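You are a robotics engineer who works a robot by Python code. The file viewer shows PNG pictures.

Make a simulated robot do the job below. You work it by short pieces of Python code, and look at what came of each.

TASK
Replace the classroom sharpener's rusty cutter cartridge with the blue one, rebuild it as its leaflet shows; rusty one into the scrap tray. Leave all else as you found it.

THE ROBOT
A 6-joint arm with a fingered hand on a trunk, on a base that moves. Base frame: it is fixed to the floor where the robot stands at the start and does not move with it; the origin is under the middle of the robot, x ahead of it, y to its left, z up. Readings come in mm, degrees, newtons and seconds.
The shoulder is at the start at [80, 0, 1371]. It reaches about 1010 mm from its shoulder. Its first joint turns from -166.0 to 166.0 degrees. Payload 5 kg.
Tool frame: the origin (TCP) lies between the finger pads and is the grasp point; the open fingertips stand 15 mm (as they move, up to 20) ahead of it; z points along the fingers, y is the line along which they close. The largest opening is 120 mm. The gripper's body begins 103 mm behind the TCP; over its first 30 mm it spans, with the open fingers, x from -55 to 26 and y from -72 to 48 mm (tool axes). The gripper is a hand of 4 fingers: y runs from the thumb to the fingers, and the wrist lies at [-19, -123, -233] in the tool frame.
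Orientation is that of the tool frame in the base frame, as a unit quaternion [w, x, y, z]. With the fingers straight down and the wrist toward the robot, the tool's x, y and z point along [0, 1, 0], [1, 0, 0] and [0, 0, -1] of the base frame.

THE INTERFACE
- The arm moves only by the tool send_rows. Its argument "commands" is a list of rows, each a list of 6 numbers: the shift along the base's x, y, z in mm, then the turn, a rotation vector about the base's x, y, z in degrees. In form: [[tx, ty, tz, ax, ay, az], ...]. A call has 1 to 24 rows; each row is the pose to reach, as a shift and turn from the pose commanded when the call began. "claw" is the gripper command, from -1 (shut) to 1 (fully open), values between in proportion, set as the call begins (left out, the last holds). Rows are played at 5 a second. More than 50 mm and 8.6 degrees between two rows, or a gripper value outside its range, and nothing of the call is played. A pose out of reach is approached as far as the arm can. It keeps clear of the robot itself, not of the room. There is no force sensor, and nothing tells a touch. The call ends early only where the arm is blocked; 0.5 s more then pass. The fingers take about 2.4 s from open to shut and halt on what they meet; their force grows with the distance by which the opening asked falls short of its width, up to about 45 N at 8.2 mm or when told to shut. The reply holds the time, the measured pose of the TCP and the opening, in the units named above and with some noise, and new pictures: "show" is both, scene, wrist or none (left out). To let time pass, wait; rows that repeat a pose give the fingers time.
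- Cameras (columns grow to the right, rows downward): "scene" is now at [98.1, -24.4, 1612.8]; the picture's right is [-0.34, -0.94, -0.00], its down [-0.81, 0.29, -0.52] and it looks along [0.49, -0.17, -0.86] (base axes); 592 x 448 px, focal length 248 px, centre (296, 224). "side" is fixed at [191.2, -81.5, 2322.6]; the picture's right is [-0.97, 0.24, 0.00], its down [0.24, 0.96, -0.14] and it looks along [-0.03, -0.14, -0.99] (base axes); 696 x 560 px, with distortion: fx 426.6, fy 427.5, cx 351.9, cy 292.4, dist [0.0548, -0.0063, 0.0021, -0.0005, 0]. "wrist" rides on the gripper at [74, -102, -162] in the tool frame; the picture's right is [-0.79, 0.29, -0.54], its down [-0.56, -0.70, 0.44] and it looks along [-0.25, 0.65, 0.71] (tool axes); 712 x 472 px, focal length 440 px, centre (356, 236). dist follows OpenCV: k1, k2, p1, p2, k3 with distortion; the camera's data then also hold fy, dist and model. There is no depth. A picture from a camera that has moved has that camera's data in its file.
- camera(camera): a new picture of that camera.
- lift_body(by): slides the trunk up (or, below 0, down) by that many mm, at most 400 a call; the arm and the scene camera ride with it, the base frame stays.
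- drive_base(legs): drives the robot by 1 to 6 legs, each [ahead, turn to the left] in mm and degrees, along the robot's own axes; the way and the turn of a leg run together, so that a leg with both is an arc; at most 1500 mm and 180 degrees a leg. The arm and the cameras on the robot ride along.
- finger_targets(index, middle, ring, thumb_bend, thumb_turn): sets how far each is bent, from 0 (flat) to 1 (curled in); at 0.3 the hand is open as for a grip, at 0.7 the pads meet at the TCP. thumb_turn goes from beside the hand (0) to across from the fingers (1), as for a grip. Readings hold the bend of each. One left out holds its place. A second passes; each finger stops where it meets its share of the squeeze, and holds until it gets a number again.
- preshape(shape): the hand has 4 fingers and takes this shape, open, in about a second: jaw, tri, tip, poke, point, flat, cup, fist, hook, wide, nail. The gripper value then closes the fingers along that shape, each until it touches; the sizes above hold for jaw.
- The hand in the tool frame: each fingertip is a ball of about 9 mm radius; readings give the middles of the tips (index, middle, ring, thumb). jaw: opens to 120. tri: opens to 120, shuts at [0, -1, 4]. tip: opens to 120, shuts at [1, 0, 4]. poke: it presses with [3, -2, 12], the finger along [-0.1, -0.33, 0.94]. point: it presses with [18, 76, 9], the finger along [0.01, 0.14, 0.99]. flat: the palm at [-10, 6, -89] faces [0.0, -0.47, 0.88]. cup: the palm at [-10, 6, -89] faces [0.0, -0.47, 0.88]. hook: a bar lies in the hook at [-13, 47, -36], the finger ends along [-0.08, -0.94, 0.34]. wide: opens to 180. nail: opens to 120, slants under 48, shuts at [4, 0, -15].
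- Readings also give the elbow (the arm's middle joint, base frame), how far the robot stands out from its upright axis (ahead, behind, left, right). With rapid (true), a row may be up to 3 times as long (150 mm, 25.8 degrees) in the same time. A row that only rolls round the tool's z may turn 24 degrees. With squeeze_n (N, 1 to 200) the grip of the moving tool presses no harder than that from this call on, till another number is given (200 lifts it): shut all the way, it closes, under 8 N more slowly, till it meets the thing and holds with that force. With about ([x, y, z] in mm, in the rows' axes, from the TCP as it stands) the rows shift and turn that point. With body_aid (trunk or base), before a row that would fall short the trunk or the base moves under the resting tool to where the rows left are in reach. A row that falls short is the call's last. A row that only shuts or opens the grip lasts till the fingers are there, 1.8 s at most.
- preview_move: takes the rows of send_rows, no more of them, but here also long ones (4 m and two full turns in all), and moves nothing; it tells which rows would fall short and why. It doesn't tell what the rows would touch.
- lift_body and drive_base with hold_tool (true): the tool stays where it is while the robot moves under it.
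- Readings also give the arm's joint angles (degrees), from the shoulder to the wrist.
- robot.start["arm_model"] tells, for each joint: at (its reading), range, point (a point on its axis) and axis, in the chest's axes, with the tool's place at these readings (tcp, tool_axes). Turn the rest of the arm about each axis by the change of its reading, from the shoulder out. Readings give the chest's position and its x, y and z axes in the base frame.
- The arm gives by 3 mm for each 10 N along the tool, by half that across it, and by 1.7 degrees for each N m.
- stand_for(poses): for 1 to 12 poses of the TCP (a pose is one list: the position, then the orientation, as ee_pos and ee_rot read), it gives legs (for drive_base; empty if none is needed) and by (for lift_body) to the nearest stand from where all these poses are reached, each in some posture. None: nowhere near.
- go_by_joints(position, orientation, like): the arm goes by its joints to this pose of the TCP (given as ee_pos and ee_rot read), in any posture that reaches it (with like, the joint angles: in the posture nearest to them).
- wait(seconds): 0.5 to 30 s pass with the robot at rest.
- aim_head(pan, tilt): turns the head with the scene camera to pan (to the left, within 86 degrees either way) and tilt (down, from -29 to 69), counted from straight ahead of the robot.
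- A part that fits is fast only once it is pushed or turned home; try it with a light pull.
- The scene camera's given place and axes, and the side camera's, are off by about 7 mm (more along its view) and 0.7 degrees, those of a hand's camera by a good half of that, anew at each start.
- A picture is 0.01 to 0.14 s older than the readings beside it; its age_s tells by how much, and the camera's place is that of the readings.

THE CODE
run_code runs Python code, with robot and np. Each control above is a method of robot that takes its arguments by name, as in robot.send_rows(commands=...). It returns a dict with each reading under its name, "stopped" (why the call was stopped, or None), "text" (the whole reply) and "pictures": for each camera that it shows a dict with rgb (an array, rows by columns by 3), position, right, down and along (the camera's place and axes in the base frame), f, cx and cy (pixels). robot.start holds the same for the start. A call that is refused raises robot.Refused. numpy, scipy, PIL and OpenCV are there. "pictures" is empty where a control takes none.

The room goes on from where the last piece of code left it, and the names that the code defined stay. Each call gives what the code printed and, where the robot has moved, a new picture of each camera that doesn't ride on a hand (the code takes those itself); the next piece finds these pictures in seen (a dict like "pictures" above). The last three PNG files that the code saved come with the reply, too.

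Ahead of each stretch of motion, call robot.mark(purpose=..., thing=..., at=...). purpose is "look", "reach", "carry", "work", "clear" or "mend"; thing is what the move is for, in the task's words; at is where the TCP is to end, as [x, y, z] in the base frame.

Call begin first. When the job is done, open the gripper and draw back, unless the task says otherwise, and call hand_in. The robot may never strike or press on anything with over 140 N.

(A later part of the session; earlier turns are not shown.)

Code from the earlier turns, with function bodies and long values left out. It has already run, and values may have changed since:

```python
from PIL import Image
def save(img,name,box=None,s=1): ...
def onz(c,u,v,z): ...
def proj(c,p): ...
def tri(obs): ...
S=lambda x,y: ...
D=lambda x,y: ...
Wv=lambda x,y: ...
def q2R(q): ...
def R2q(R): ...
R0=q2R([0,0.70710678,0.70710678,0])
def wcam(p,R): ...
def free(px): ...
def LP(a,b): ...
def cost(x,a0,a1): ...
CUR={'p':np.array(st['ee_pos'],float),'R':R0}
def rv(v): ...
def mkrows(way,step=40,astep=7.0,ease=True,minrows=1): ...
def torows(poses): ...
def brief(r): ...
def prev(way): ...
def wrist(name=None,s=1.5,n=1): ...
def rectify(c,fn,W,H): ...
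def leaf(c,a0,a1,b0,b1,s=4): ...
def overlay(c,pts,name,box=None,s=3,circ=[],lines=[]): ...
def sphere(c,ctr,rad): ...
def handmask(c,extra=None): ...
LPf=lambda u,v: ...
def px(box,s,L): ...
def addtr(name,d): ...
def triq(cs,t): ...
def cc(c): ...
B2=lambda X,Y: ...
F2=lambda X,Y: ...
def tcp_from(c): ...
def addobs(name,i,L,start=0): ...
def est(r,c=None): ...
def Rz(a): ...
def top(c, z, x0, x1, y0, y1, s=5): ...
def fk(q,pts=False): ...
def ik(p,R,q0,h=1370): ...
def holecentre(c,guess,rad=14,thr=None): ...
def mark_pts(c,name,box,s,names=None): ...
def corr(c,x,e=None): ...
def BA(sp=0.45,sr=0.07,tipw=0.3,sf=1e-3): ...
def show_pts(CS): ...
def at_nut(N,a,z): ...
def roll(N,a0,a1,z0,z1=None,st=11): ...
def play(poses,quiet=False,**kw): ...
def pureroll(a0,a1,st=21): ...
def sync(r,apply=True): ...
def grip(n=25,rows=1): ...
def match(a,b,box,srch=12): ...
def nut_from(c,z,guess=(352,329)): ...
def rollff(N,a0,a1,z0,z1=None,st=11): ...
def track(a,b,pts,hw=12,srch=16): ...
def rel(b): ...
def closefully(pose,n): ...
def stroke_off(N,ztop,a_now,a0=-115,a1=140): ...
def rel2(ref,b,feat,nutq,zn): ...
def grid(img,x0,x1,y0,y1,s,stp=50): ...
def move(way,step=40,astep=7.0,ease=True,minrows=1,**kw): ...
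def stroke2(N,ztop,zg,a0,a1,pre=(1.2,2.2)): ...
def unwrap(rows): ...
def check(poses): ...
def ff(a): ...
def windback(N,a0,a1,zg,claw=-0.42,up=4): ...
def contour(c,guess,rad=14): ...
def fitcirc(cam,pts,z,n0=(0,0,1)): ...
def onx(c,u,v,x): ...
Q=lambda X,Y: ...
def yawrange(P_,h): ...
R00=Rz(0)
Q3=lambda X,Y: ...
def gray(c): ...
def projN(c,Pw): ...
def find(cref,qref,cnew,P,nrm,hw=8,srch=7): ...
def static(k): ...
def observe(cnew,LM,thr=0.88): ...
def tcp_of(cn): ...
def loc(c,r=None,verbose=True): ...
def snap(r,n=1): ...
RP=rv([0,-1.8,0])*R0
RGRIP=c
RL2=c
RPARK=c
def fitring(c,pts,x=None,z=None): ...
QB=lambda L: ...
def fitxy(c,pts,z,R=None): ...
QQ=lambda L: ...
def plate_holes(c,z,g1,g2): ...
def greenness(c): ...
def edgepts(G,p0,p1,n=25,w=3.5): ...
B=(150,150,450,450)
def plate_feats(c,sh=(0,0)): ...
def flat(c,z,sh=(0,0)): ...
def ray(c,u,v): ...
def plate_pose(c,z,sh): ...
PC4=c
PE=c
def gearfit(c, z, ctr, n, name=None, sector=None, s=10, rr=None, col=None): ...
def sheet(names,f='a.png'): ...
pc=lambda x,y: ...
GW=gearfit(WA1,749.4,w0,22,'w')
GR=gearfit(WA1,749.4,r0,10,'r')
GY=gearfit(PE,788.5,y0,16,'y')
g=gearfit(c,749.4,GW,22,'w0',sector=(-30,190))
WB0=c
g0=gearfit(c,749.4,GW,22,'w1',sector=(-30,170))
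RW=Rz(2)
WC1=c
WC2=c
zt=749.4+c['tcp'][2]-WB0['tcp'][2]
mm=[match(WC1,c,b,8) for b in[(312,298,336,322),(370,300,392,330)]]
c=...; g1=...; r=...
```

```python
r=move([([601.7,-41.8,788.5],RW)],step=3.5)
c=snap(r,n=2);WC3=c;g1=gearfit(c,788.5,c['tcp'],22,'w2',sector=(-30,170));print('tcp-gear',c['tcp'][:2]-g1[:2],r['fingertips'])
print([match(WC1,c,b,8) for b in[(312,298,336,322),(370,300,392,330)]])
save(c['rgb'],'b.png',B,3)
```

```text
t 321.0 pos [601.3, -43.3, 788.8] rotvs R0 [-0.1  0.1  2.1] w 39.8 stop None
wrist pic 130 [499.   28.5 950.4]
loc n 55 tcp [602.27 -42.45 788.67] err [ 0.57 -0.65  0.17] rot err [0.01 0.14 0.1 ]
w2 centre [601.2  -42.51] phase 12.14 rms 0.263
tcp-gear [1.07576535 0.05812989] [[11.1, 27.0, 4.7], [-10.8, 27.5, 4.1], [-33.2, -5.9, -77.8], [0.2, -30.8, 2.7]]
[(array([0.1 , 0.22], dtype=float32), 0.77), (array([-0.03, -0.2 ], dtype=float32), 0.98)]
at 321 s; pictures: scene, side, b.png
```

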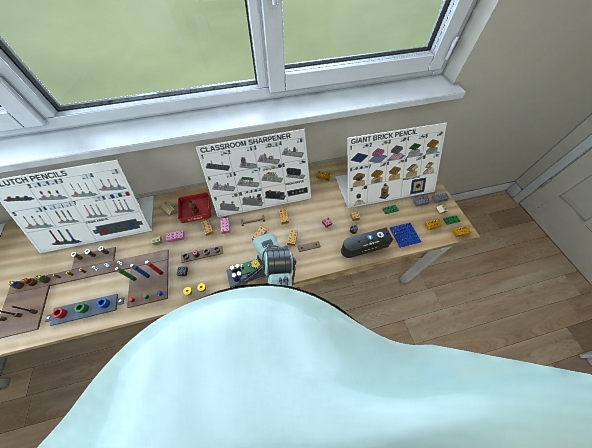

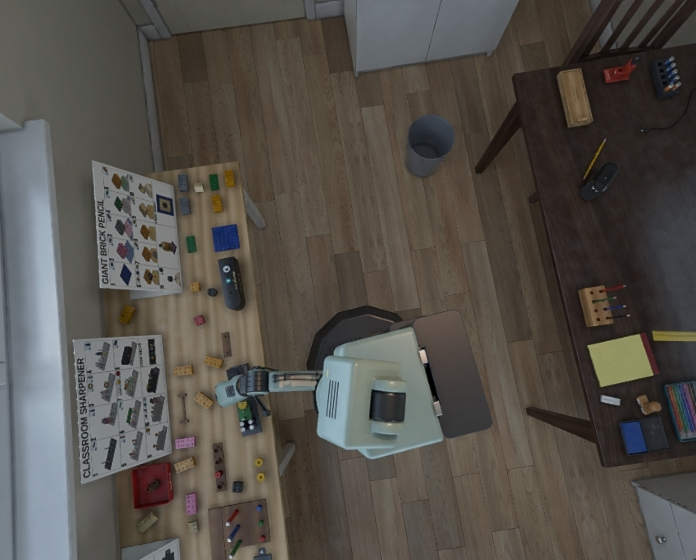

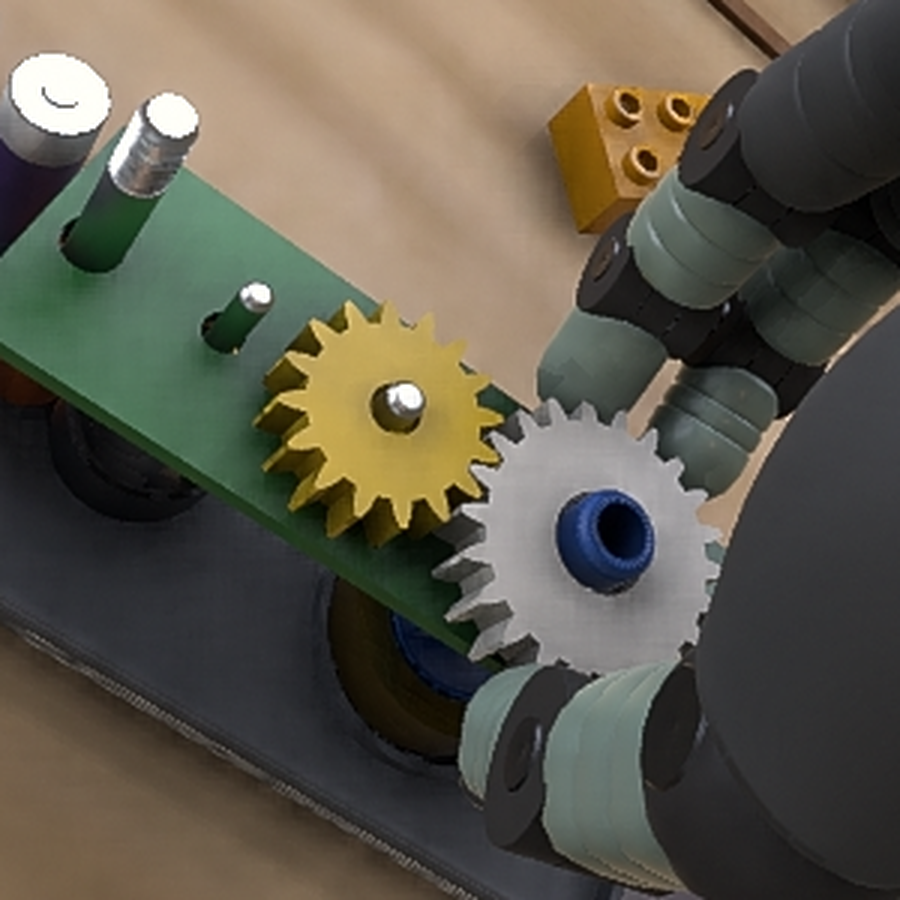

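```python
robot.mark(purpose='clear',thing='white gear',at=[606,-38,842])
r=play([(CUR['p']+[0,0,0.6],RW)],claw=0.1)
r=move([([602,-42,812],RW),([608,-38,842],Rz(1))],step=25)
c=snap(r,n=3);WE=c
gy=gearfit(c,788.2,GY,16,'y');GY2=gy
save(c['rgb'],'a.png',(120,200,420,450),3.5)
robot.mark(purpose='reach',thing='red gear',at=[740.6,206.5,754])
r=move([([690,100,838],RP),([738,200,800],RP)],step=40)
r=robot.preshape(shape='tip');print(r['fingertips'],r['gripper_width'])
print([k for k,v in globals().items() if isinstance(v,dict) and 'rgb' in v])
save(RPARK['rgb'],'b.png',B,3);print(RPARK['tcp'])
```

```text
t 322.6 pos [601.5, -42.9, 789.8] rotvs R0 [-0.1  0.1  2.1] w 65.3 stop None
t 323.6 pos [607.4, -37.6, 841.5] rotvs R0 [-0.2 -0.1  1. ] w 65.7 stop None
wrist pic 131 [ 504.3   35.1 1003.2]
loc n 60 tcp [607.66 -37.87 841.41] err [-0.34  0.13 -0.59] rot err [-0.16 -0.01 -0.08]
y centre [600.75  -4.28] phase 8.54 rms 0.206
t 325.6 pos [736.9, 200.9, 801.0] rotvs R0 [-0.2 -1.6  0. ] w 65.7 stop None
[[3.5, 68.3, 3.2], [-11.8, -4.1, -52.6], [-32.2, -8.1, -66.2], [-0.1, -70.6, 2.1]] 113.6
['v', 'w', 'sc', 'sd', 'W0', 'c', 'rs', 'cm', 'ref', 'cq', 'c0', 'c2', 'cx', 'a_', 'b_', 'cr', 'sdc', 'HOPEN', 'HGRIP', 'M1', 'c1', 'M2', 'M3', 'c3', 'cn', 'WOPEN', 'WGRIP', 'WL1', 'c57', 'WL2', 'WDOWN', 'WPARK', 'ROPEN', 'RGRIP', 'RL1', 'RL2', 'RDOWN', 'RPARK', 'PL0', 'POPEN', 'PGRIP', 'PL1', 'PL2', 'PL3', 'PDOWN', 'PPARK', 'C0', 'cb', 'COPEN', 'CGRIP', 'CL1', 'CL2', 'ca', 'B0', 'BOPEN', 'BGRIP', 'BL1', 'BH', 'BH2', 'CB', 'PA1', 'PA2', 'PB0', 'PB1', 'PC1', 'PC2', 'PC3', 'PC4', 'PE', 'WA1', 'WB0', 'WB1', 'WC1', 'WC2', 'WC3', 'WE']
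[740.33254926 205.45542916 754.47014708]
at 326 s; pictures: scene, side, a.png, b.png
```

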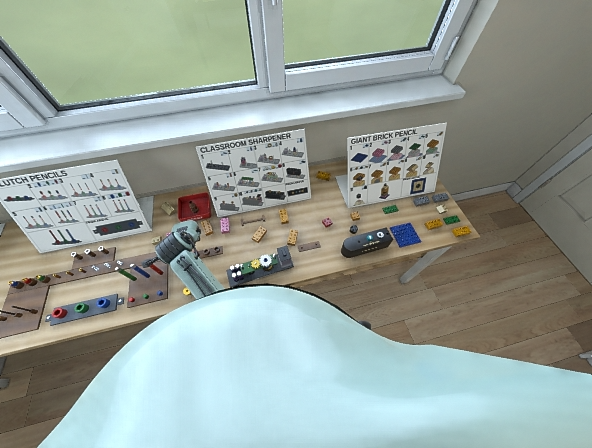

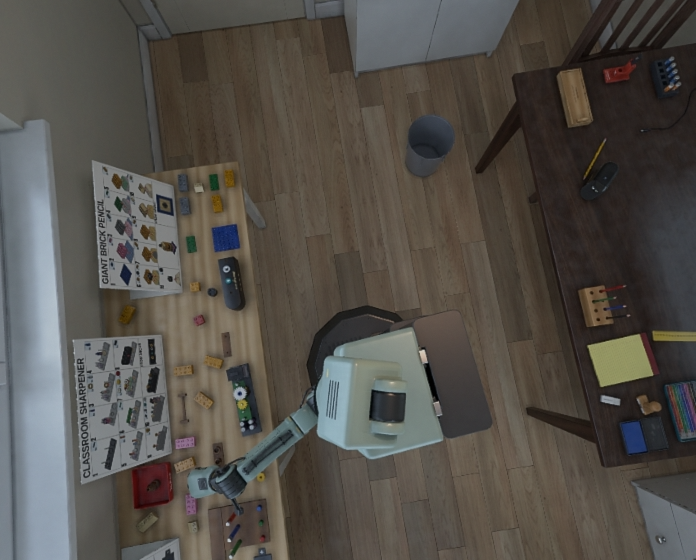

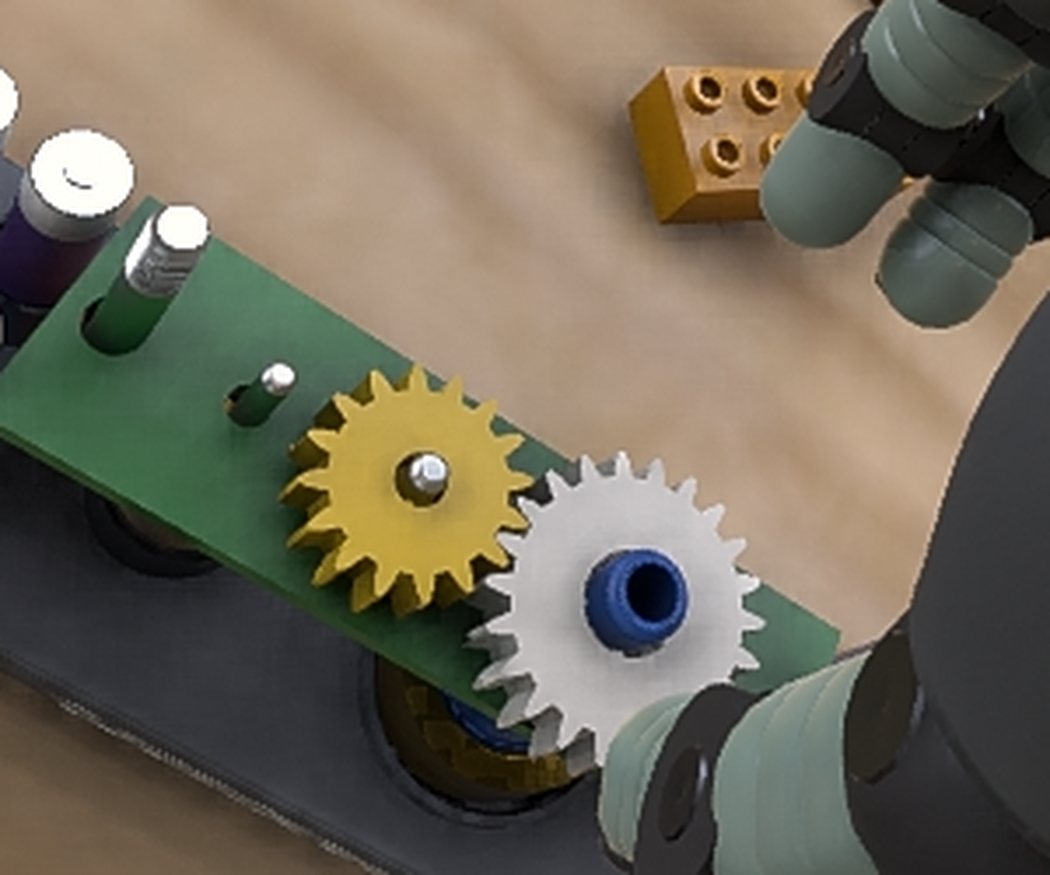

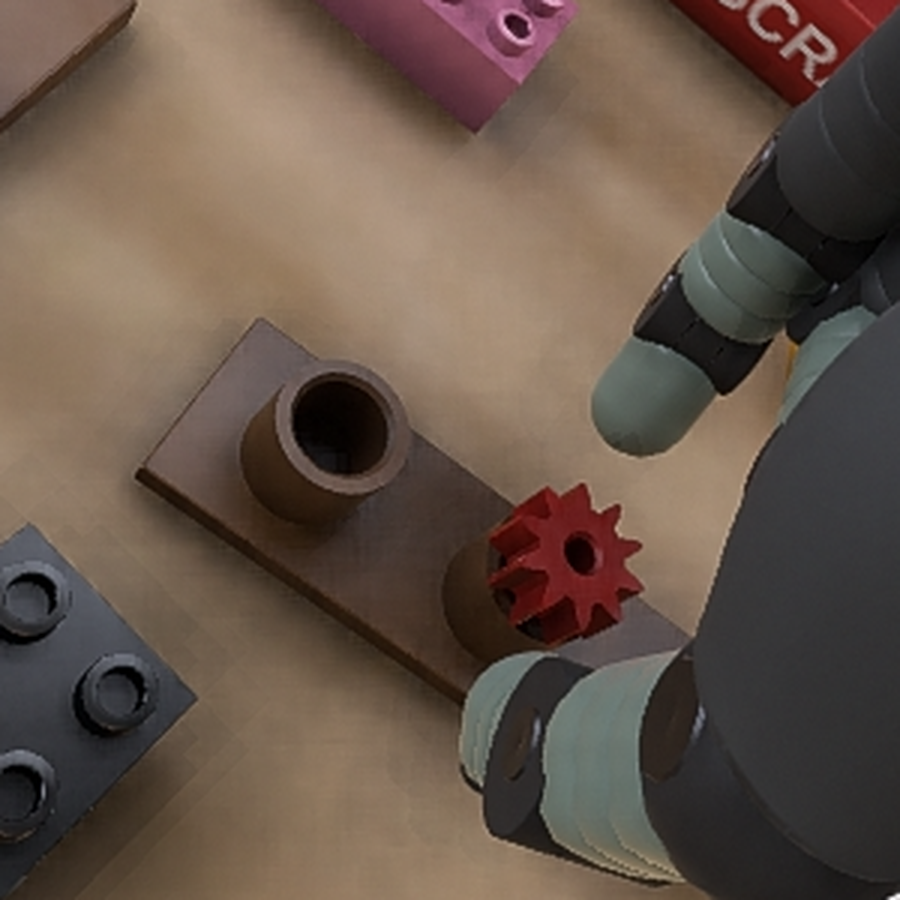

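```python
r=move([([740.8,206.3,772],RP)],step=8,claw=-0.3)
c=snap(r,n=3);RA1=c;print(r['fingertips'],r['gripper_width'])
g=gearfit(c,749.4,GR,10,'r')
print('RPARK');gearfit(RPARK,749.4,GR,10,'r1')
for k,z in(('RGRIP',788.5),('RL2',None),('RDOWN',749.4)):
    cq=globals()[k];print(k,cq['tcp'])
    if z: gearfit(cq,z,cq['tcp'],10,k)
sheet(['r','r1','RGRIP','RDOWN'])
save(RGRIP['rgb'],'b.png',B,3);save(RL2['rgb'],'c.png',B,3)
```

```text
t 330.0 pos [740.9, 206.7, 772.6] rotvs R0 [-0.2 -1.6  0. ] w 45.5 stop None
wrist pic 132 [635.7 281.4 931.9]
loc n 2 tcp [741.46 206.56 772.88] err [0.66 0.26 0.88] rot err [-0.15  0.2  -0.09]
[[0.8, 29.1, 5.4], [-11.1, -3.8, -56.4], [-32.2, -8.1, -66.2], [-0.1, -36.4, 3.2]] 45.5
r centre [740.65 205.54] phase 19.6 rms 0.166
RPARK
r1 centre [739.09 205.95] phase 19.61 rms 0.221
RGRIP [601.66614962  20.97726636 793.47535507]
RGRIP centre [601.19  21.41] phase 21.44 rms 0.349
RL2 [601.90417488  20.93780148 812.24654121]
RDOWN [740.32475795 205.49173485 754.61532622]
RDOWN centre [739.37 206.46] phase 18.77 rms 0.324
at 330 s; pictures: scene, side, a.png, b.png, c.png
```

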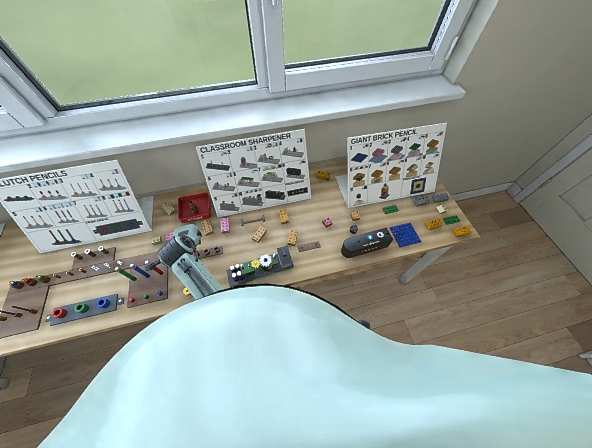

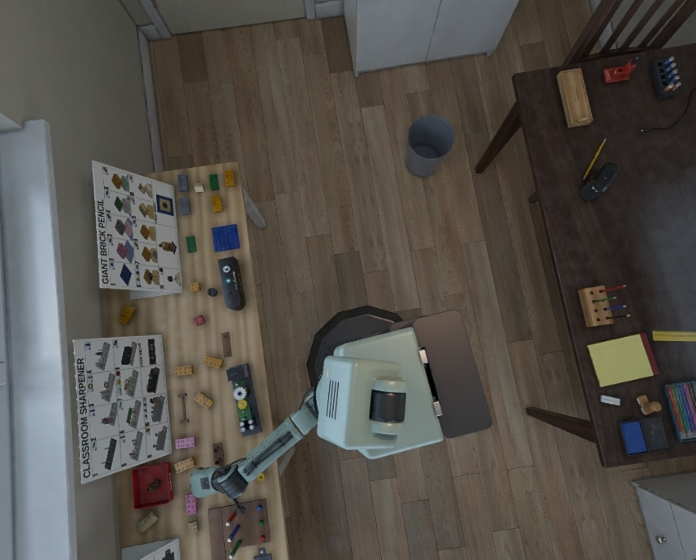

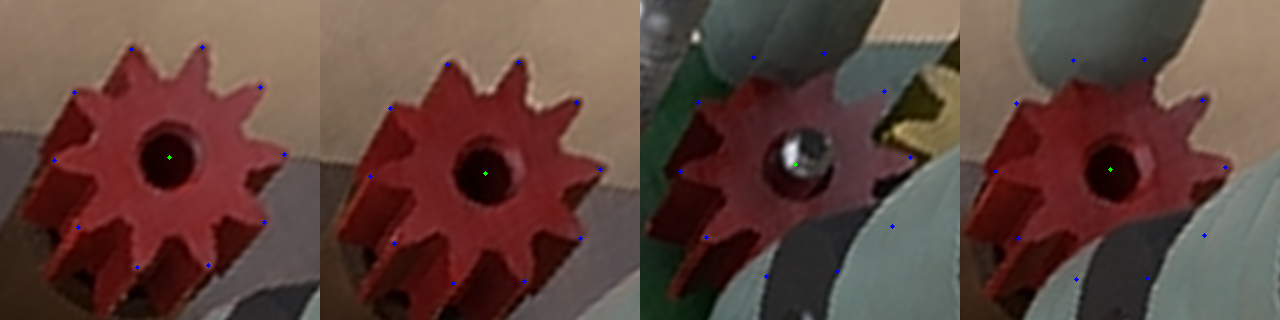

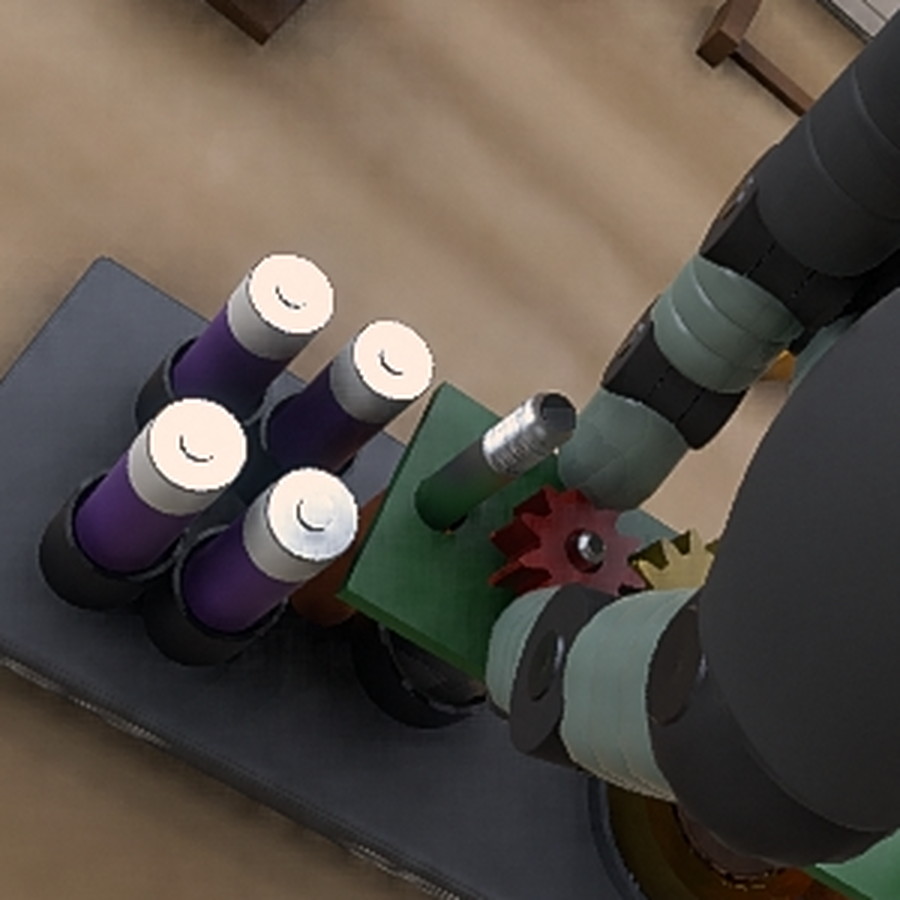

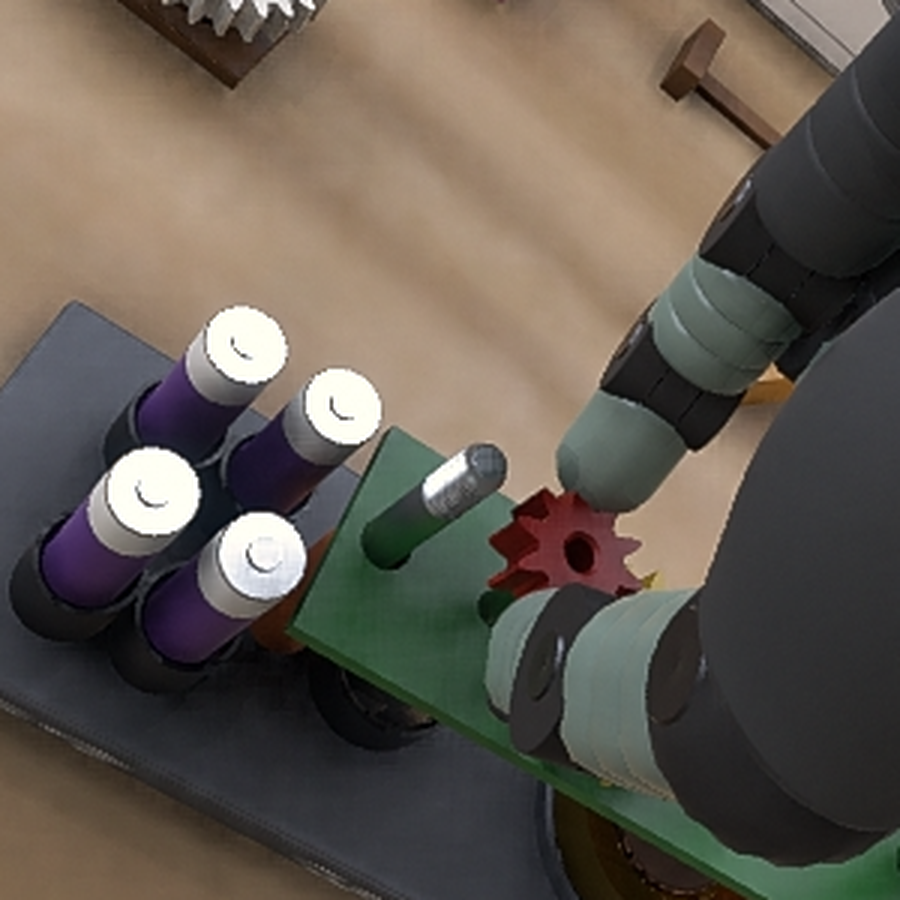

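```python
r=move([([740.7,204.9,753.2],RP)],step=10)
c=snap(r,n=3);g=gearfit(c,749.4,GR,10,'r0');d=c['tcp'][:2]-g[:2];print('tcp-gear',d)
assert np.linalg.norm(d-[0.7,-0.6])<1.6 and 752.8<c['tcp'][2]<755
r=play([(CUR['p'].copy(),CUR['R'])],claw=-1,squeeze_n=8)
c=snap(r,n=3);RB0=c;g0=gearfit(c,749.4,GR,10,'r1');print('tcp-gear',c['tcp'][:2]-g0[:2],r['fingertips'])
robot.mark(purpose='carry',thing='red gear',at=[602,20.5,808])
r=move([([740.7,204.9,765],RP),([735,196,790],RP)],step=14)
c=snap(r,n=3);RB1=c;zt=749.4+c['tcp'][2]-RB0['tcp'][2];g1=gearfit(c,zt,c['tcp'],10,'r2');print('tcp-gear',c['tcp'][:2]-g1[:2],r['fingertips'])
sheet(['r0','r1','r2']);save(c['rgb'],'b.png',(270,270,420,400),6)
```

```text
t 330.8 pos [740.6, 205.2, 753.4] rotvs R0 [-0.2 -1.6  0. ] w 41.7 stop None
wrist pic 133 [634.4 278.4 911.9]
loc n 2 tcp [740.65 204.28 753.29] err [-0.05 -0.62  0.09] rot err [-0.15  0.2  -0.1 ]
r0 centre [740.39 206.23] phase 19.68 rms 0.222
tcp-gear [ 0.26175655 -1.94847434]
t 332.5 pos [740.6, 205.3, 753.6] rotvs R0 [-0.2 -1.6  0. ] w 15.6 stop None
wrist pic 134 [634.3 278.4 912.1]
loc n 2 tcp [740.65 204.35 753.51] err [-0.05 -0.55  0.31] rot err [-0.15  0.18 -0.09]
r1 centre [739.72 205.33] phase 20.51 rms 0.326
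tcp-gear [ 0.92493658 -0.97805474] [[2.1, 16.2, 5.4], [-11.3, -3.4, -63.6], [-33.0, -7.4, -71.7], [0.1, -20.0, 4.0]]
t 333.7 pos [735.0, 195.0, 788.2] rotvs R0 [-0.1 -1.7  0. ] w 16.6 stop None
wrist pic 135 [629.8 270.7 947.1]
loc n 2 tcp [735.61 195.41 788.29] err [ 0.61 -0.59 -1.71] rot err [-0.08  0.13 -0.09]
r2 centre [734.83 196.59] phase 17.7 rms 0.318
tcp-gear [ 0.77907487 -1.18309532] [[1.1, 14.7, 5.2], [-10.1, -3.3, -69.9], [-33.3, -5.0, -77.8], [1.3, -20.2, 3.4]]
at 334 s; pictures: scene, side, a.png, b.png
```

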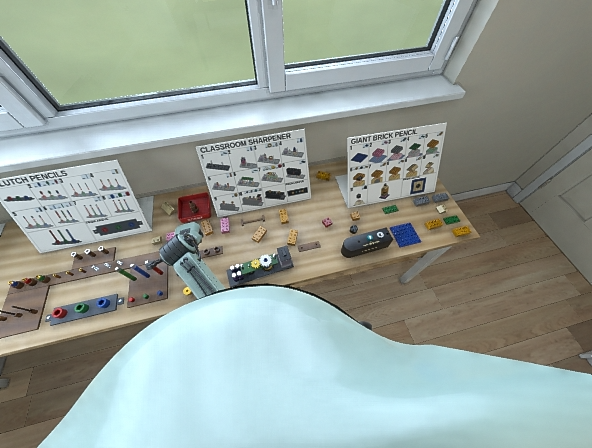

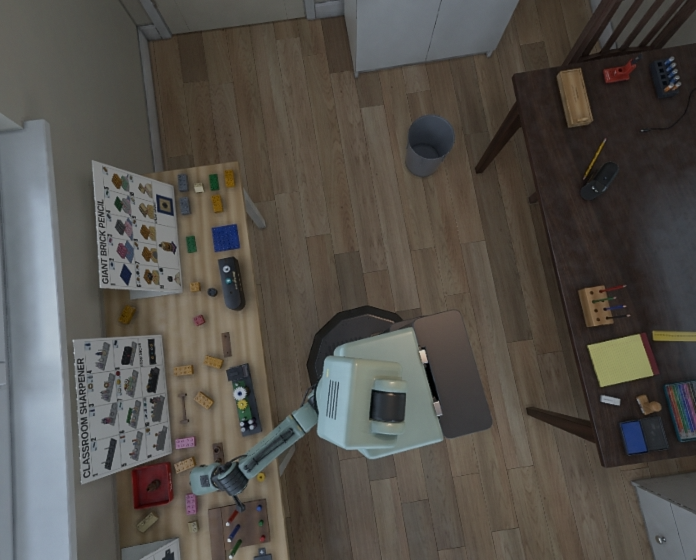

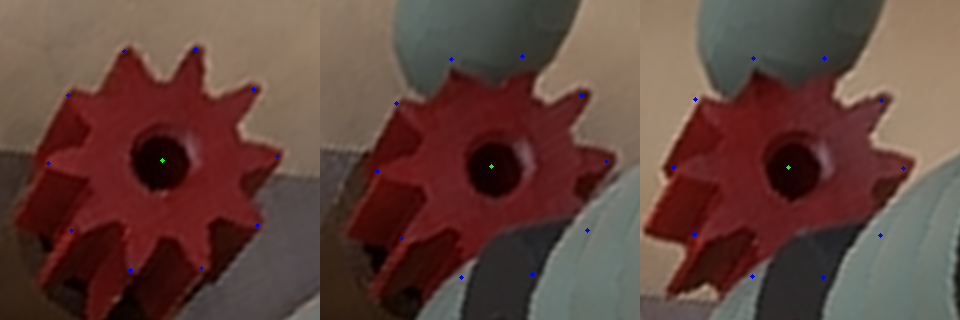

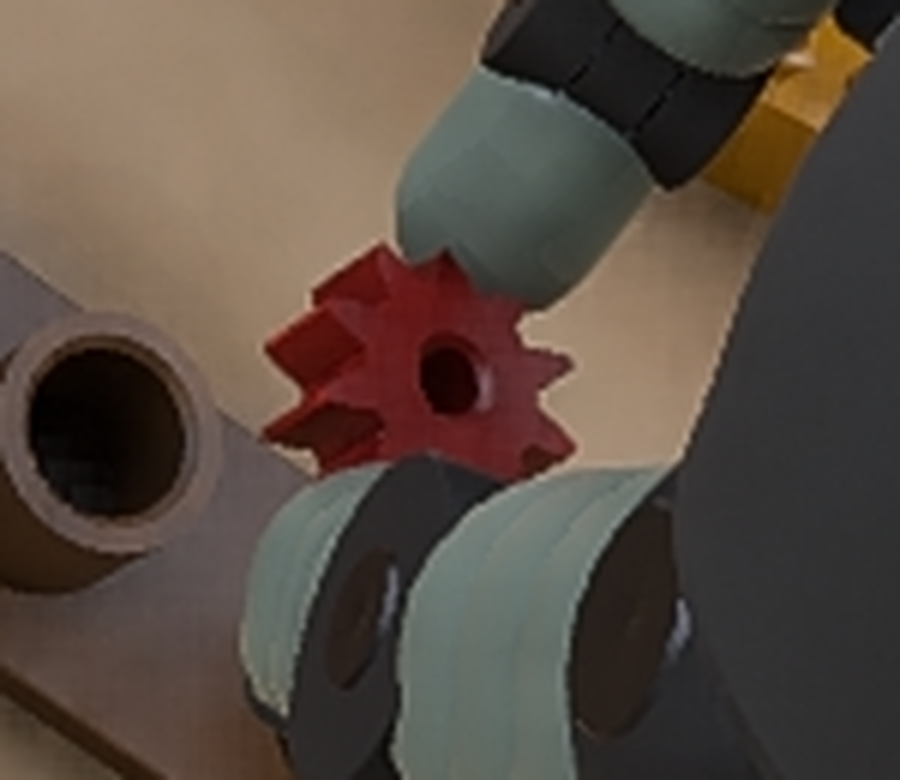

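```python
bx=(305,302,375,357)
def crop(c,bx,s,g=0.7):
    im=Image.fromarray((255*(c['rgb']/255.)**g).astype(np.uint8)).crop(bx);return np.array(im.resize((im.width*s,im.height*s),Image.BICUBIC))
save(np.concatenate([np.concatenate([crop(RB0,bx,10),crop(RB1,bx,10)],1),np.concatenate([crop(RGRIP,bx,10),crop(RL2,bx,10)],1)],0),'a.png')
```

```text
at 334 s; pictures: a.png
```

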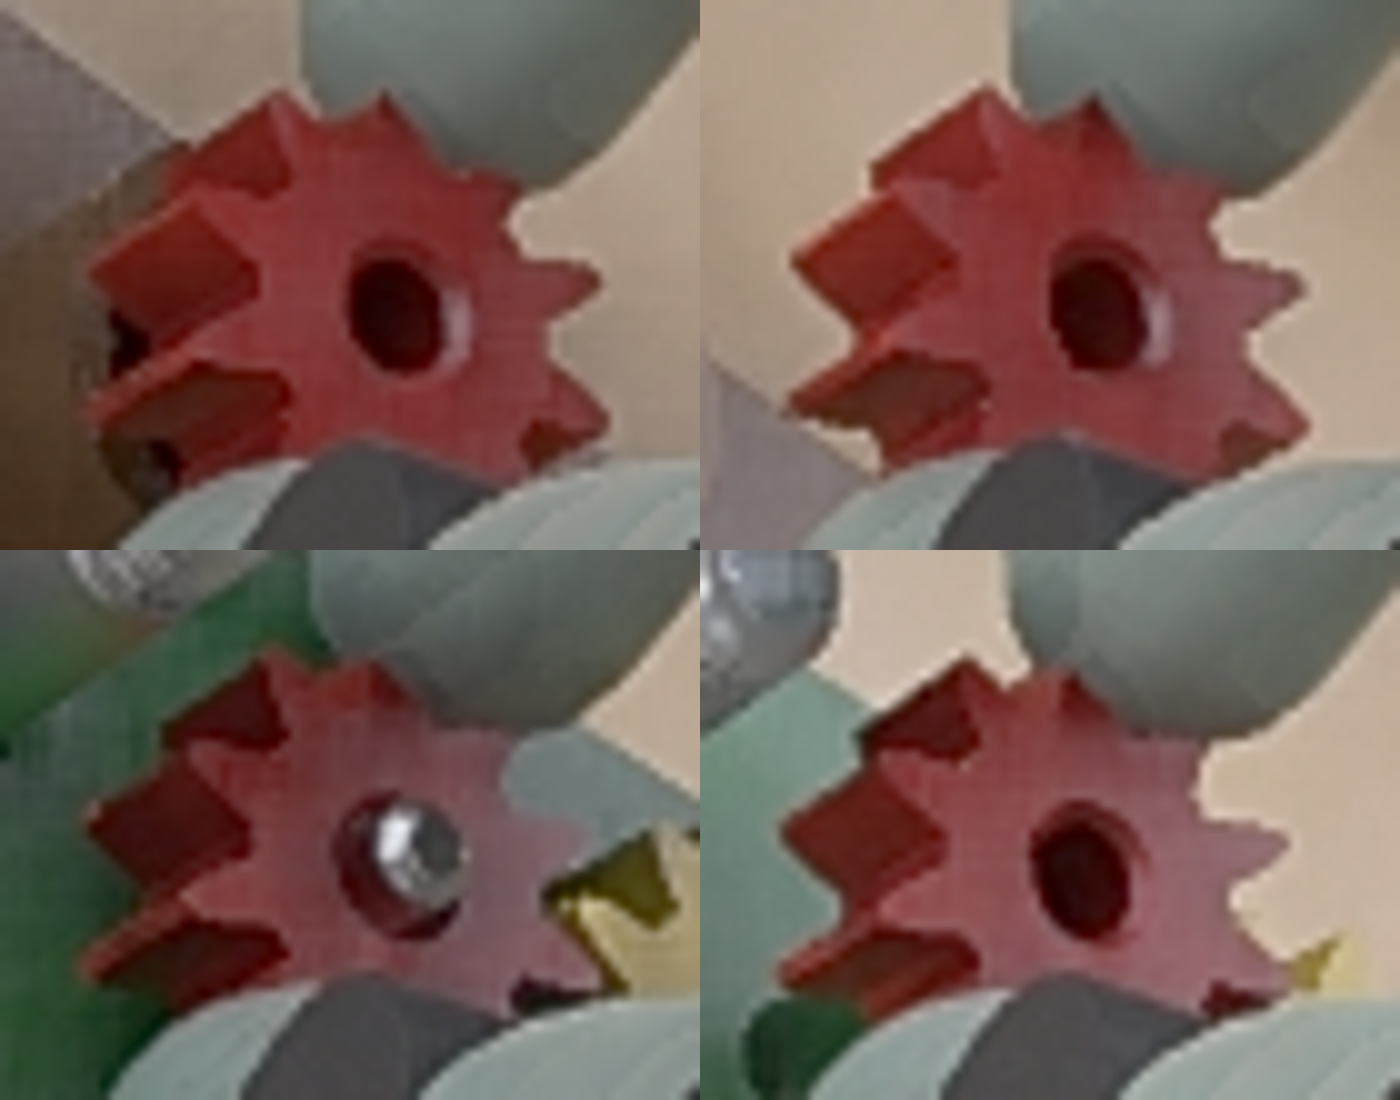

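```python
obs=[(PC4,pc(457,396)),(WC2,pc(238,313)),(WC3,pc(257,297)),(WE,(120+279/3.5,200+378/3.5)),(PE,(120+443/3.5,200+471/3.5))]
for z in(790.5,791,791.5): print(z,np.array([onz(cq,*q,z)[:2] for cq,q in obs]).round(1).tolist())
SH=np.mean([onz(cq,*q,791) for cq,q in obs[1:4]],0);print(SH)
r=move([([700,115,822],RP),([650,30,826],RP),([610,20.6,820],RP),([SH[0]+0.6,SH[1]-0.5,809.5],RP)],step=35)
c=snap(r,n=3);RC1=c;zt=749.4+c['tcp'][2]-RB0['tcp'][2];g1=gearfit(c,zt,c['tcp'],10,'r2');print('tcp-gear',c['tcp'][:2]-g1[:2],r['fingertips'])
overlay(c,[],'b.png',(270,270,420,400),6,circ=[(SH,2.5),((g1[0],g1[1]-0.6,zt),3.6),((g1[0],g1[1]-0.6,zt-10),3.6)])
```

```text
790.5 [[601.2, 20.8], [602.0, 20.7], [601.5, 20.7], [601.7, 21.0], [602.0, 21.2]]
791 [[600.9, 20.9], [601.7, 20.7], [601.2, 20.7], [601.4, 21.0], [601.8, 21.3]]
791.5 [[600.5, 21.0], [601.3, 20.7], [600.9, 20.8], [601.2, 21.1], [601.5, 21.4]]
[601.42511491  20.82937193 791.        ]
t 335.9 pos [600.3, 17.4, 810.3] rotvs R0 [-0.1 -1.7  0. ] w 16.6 stop None
wrist pic 136 [495.4  93.2 968.3]
loc n 46 tcp [601.07  18.19 810.32] err [-0.96 -2.14  0.82] rot err [-0.04  0.02 -0.1 ]
r2 centre [600.66  18.51] phase 18.63 rms 0.309
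tcp-gear [ 0.41230272 -0.31803948] [[1.1, 14.7, 5.2], [-10.1, -3.3, -69.9], [-33.3, -5.0, -77.8], [1.3, -20.2, 3.4]]
at 336 s; pictures: scene, side, b.png
```

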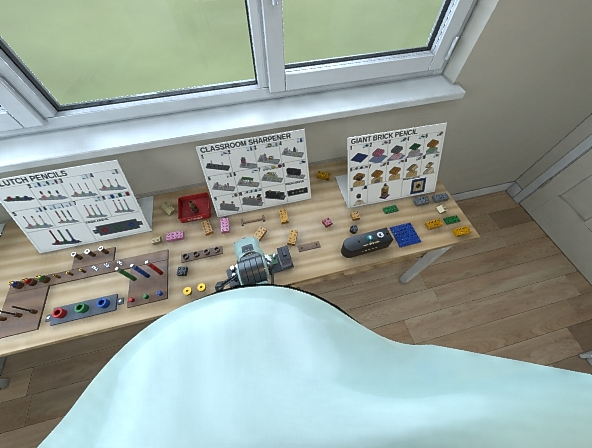

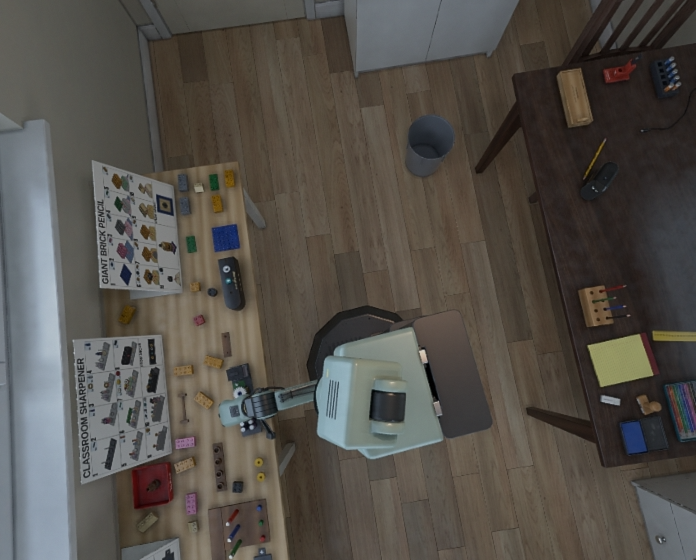

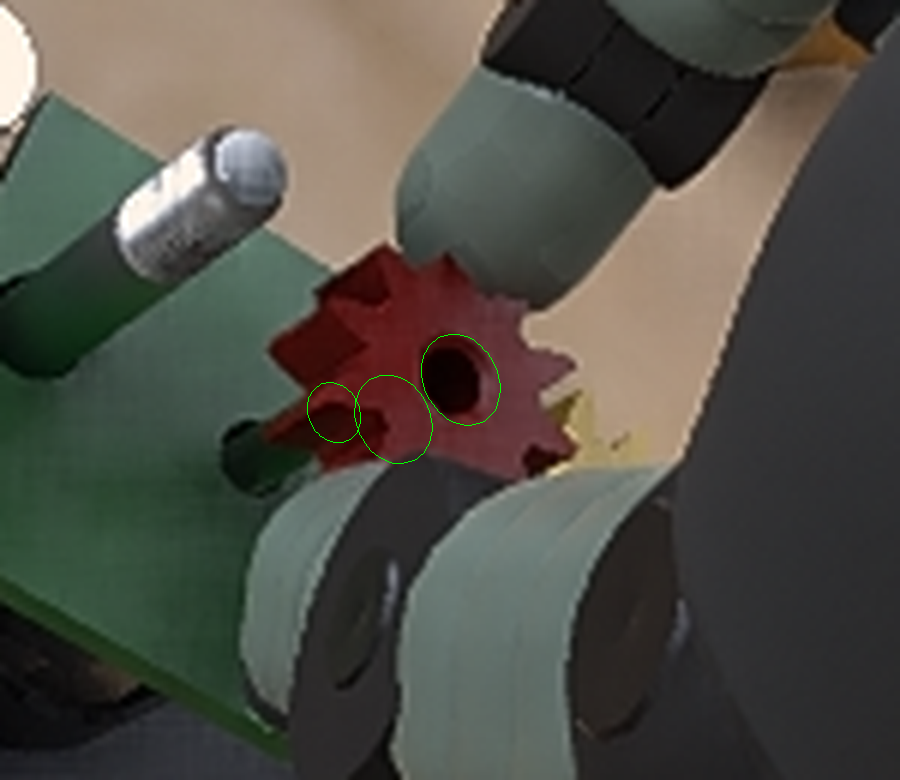

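```python
robot.mark(purpose='work',thing='red gear',at=[601.8,20.5,792.5])
p=CUR['p'].copy();print(p)
r=move([(p+[0.2,1.8,-3.3],RP)],step=3,minrows=2)
c=snap(r,n=3);RC2p=c;zt=749.4+c['tcp'][2]-RB0['tcp'][2];g1=gearfit(c,zt,c['tcp'],10,'r2');print('tcp-gear',c['tcp'][:2]-g1[:2],'gear-shaft',g1[:2]-SH[:2],zt-10)
overlay(c,[],'b.png',(270,270,420,400),6,circ=[(SH,2.5),((g1[0],g1[1],zt),3.6),((g1[0],g1[1],zt-10),3.6),((601.5,42.8,814),4)])
```

```text
[602.02511491  20.32937193 809.5       ]
t 336.6 pos [602.0, 21.5, 806.8] rotvs R0 [-0.2 -1.6  0. ] w 16.6 stop None
wrist pic 137 [495.7  94.8 966. ]
loc n 48 tcp [602.    20.61 806.98] err [-0.22 -1.52  0.78] rot err [-0.09  0.19 -0.12]
r2 centre [601.5  20.9] phase 18.57 rms 0.309
tcp-gear [ 0.49725716 -0.29257048] gear-shaft [0.07921604 0.07247286] 792.8753843221922
at 337 s; pictures: scene, side, b.png
```

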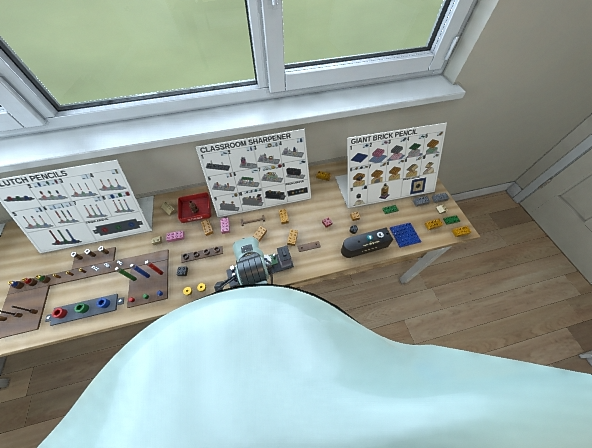

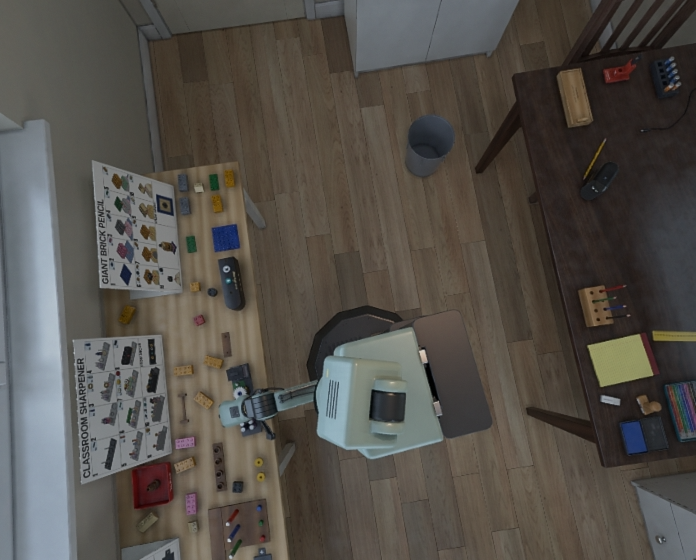

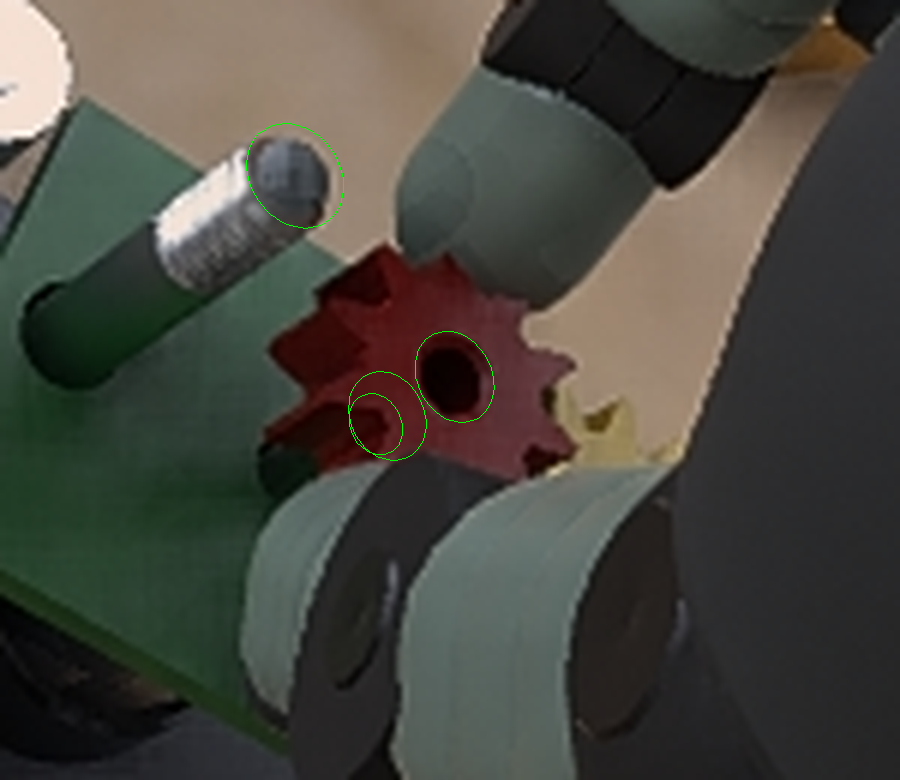

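```python
p=CUR['p'].copy()
r=move([([p[0]-0.4,p[1],798],RP)],step=3)
c=snap(r,n=2);RC3p=c;zt=749.4+c['tcp'][2]-RB0['tcp'][2];g1=gearfit(c,zt,c['tcp'],10,'r2');print('tcp-gear',c['tcp'][:2]-g1[:2],'gear-shaft',g1[:2]-SH[:2],zt-10)
mm=match(RC2p,c,(322,322,352,340),6);print(mm)
save(c['rgb'],'a.png',(270,270,420,400),6)
if mm is not None and np.abs(mm[0]).max()<1.2 and c['tcp'][2]<799.6:
    r=move([([p[0]-0.6,p[1]-0.3,791.8],RP)],step=3)
    c=snap(r,n=2);RC4p=c;print(match(RC2p,c,(322,322,352,340),6));gearfit(c,788.2,c['tcp'],10,'r2')
    save(c['rgb'],'b.png',(270,270,420,400),6)
```

```text
t 337.6 pos [601.4, 22.1, 798.1] rotvs R0 [-0.2 -1.6  0. ] w 16.4 stop None
wrist pic 138 [497.8  96.9 956.3]
loc n 47 tcp [602.78  21.7  797.84] err [ 0.95 -0.43 -0.16] rot err [-0.08  0.19 -0.19]
r2 centre [602.38  21.91] phase 18.77 rms 0.31
tcp-gear [ 0.40047265 -0.21332926] gear-shaft [0.95299478 1.08231153] 783.7293954504436
(array([0.15, 0.01], dtype=float32), 0.96)
t 338.7 pos [601.2, 22.1, 792.8] rotvs R0 [-0.1 -1.7  0. ] w 14.9 stop None
wrist pic 139 [495.2  96.2 951.5]
loc n 49 tcp [601.7   21.64 792.82] err [ 0.07 -0.19  1.02] rot err [-0.03  0.12 -0.12]
None
r2 centre [601.28  21.6 ] phase 19.91 rms 0.34
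at 339 s; pictures: scene, side, a.png, b.png
```

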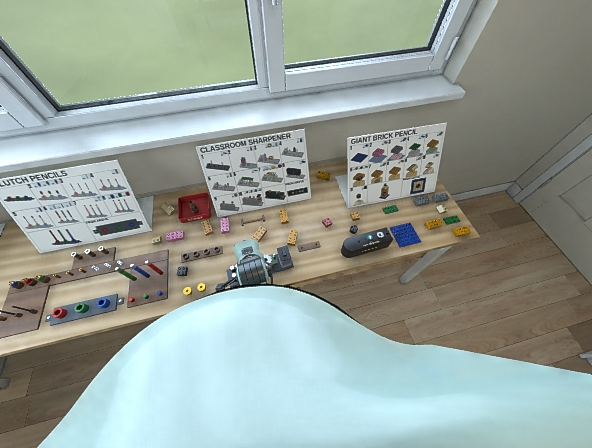

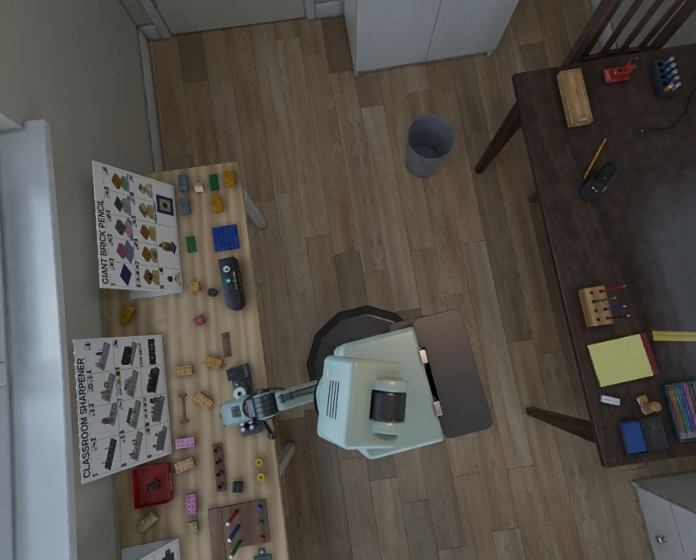

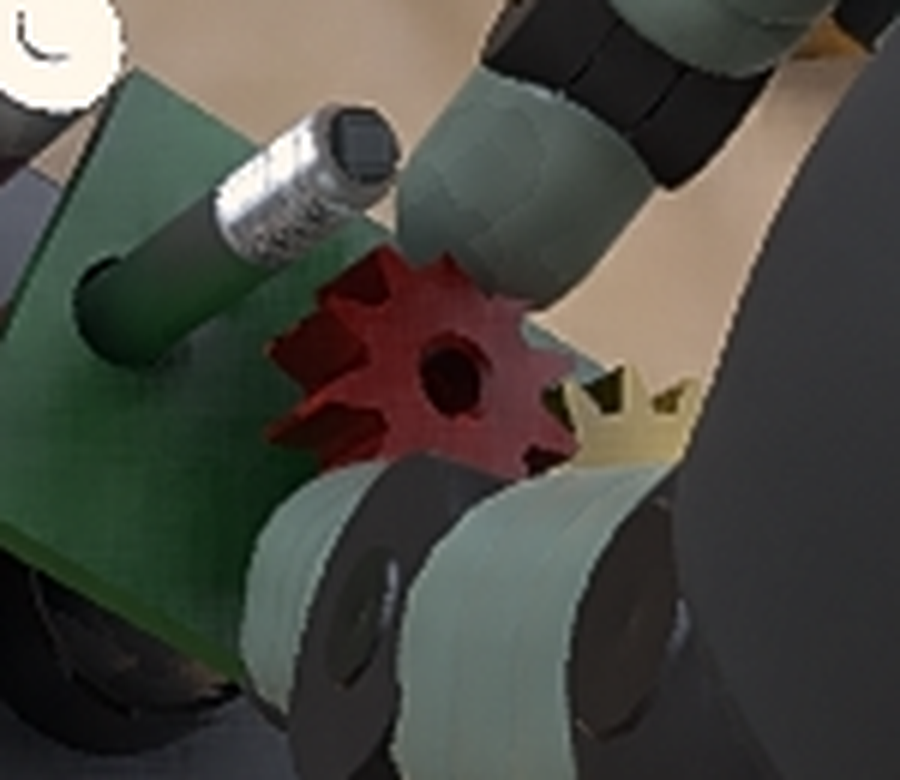

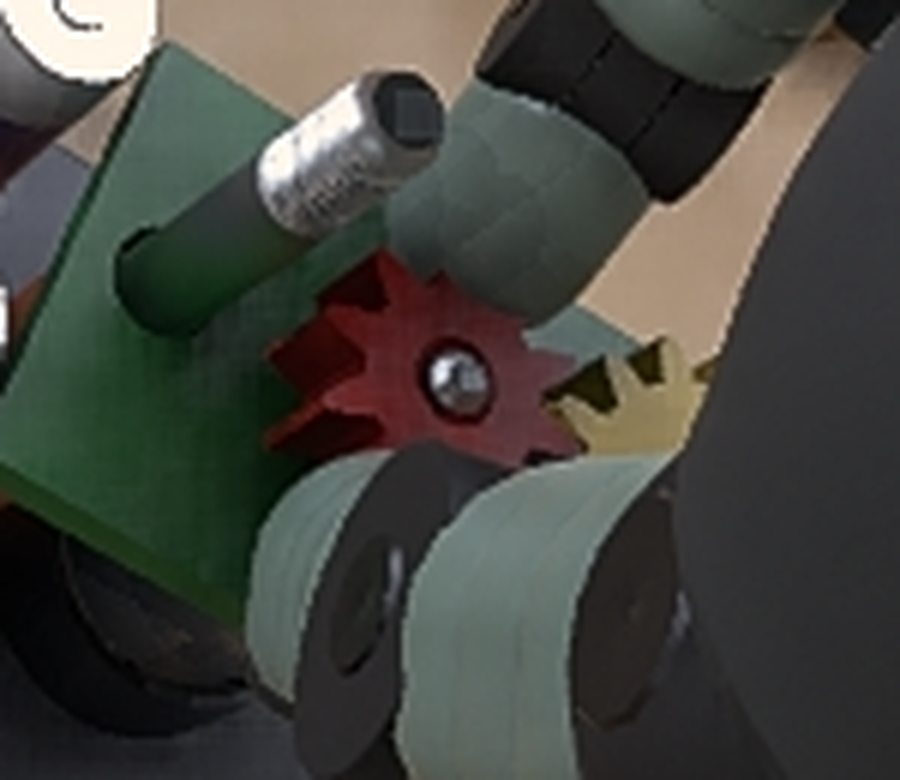

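```python
robot.mark(purpose='clear',thing='red gear',at=[603,12,850])
r=play([(CUR['p']+[0,0,0.8],RP)],claw=-0.1)
print(r['fingertips'])
r=move([([601.5,21,818],RP),([603,12,852],rv([0,-1,0])*R0)],step=25)
c=snap(r,n=3);RE=c
save(c['rgb'],'a.png',(170,230,420,450),4)
for z in(788,788.5,789):
    gearfit(c,z,SH,10,'r');gearfit(c,z,GY2,16,'y')
```

```text
t 340.4 pos [602.4, 21.7, 792.2] rotvs R0 [-0.2 -1.6  0. ] w 55.1 stop None
[[0.2, 35.6, 3.9], [-10.5, -3.9, -55.7], [-33.0, -8.4, -66.9], [-0.1, -37.9, 3.1]]
t 341.3 pos [605.1, 12.4, 854.1] rotvs R0 [ 0.2 -1.5 -0.2] w 55.1 stop None
wrist pic 140 [ 500.4   86.  1014.8]
loc n 42 tcp [605.22  12.13 854.59] err [2.22 0.13 2.59] rot err [ 0.14 -0.41 -0.17]
r centre [601.74  20.76] phase 21.76 rms 0.15
y centre [601.62  -4.92] phase 10.55 rms 0.427
r centre [601.52  20.9 ] phase 21.76 rms 0.152
y centre [601.4   -4.73] phase 10.56 rms 0.427
r centre [601.3   21.04] phase 21.76 rms 0.155
y centre [601.19  -4.53] phase 10.58 rms 0.429
at 341 s; pictures: scene, side, a.png
```

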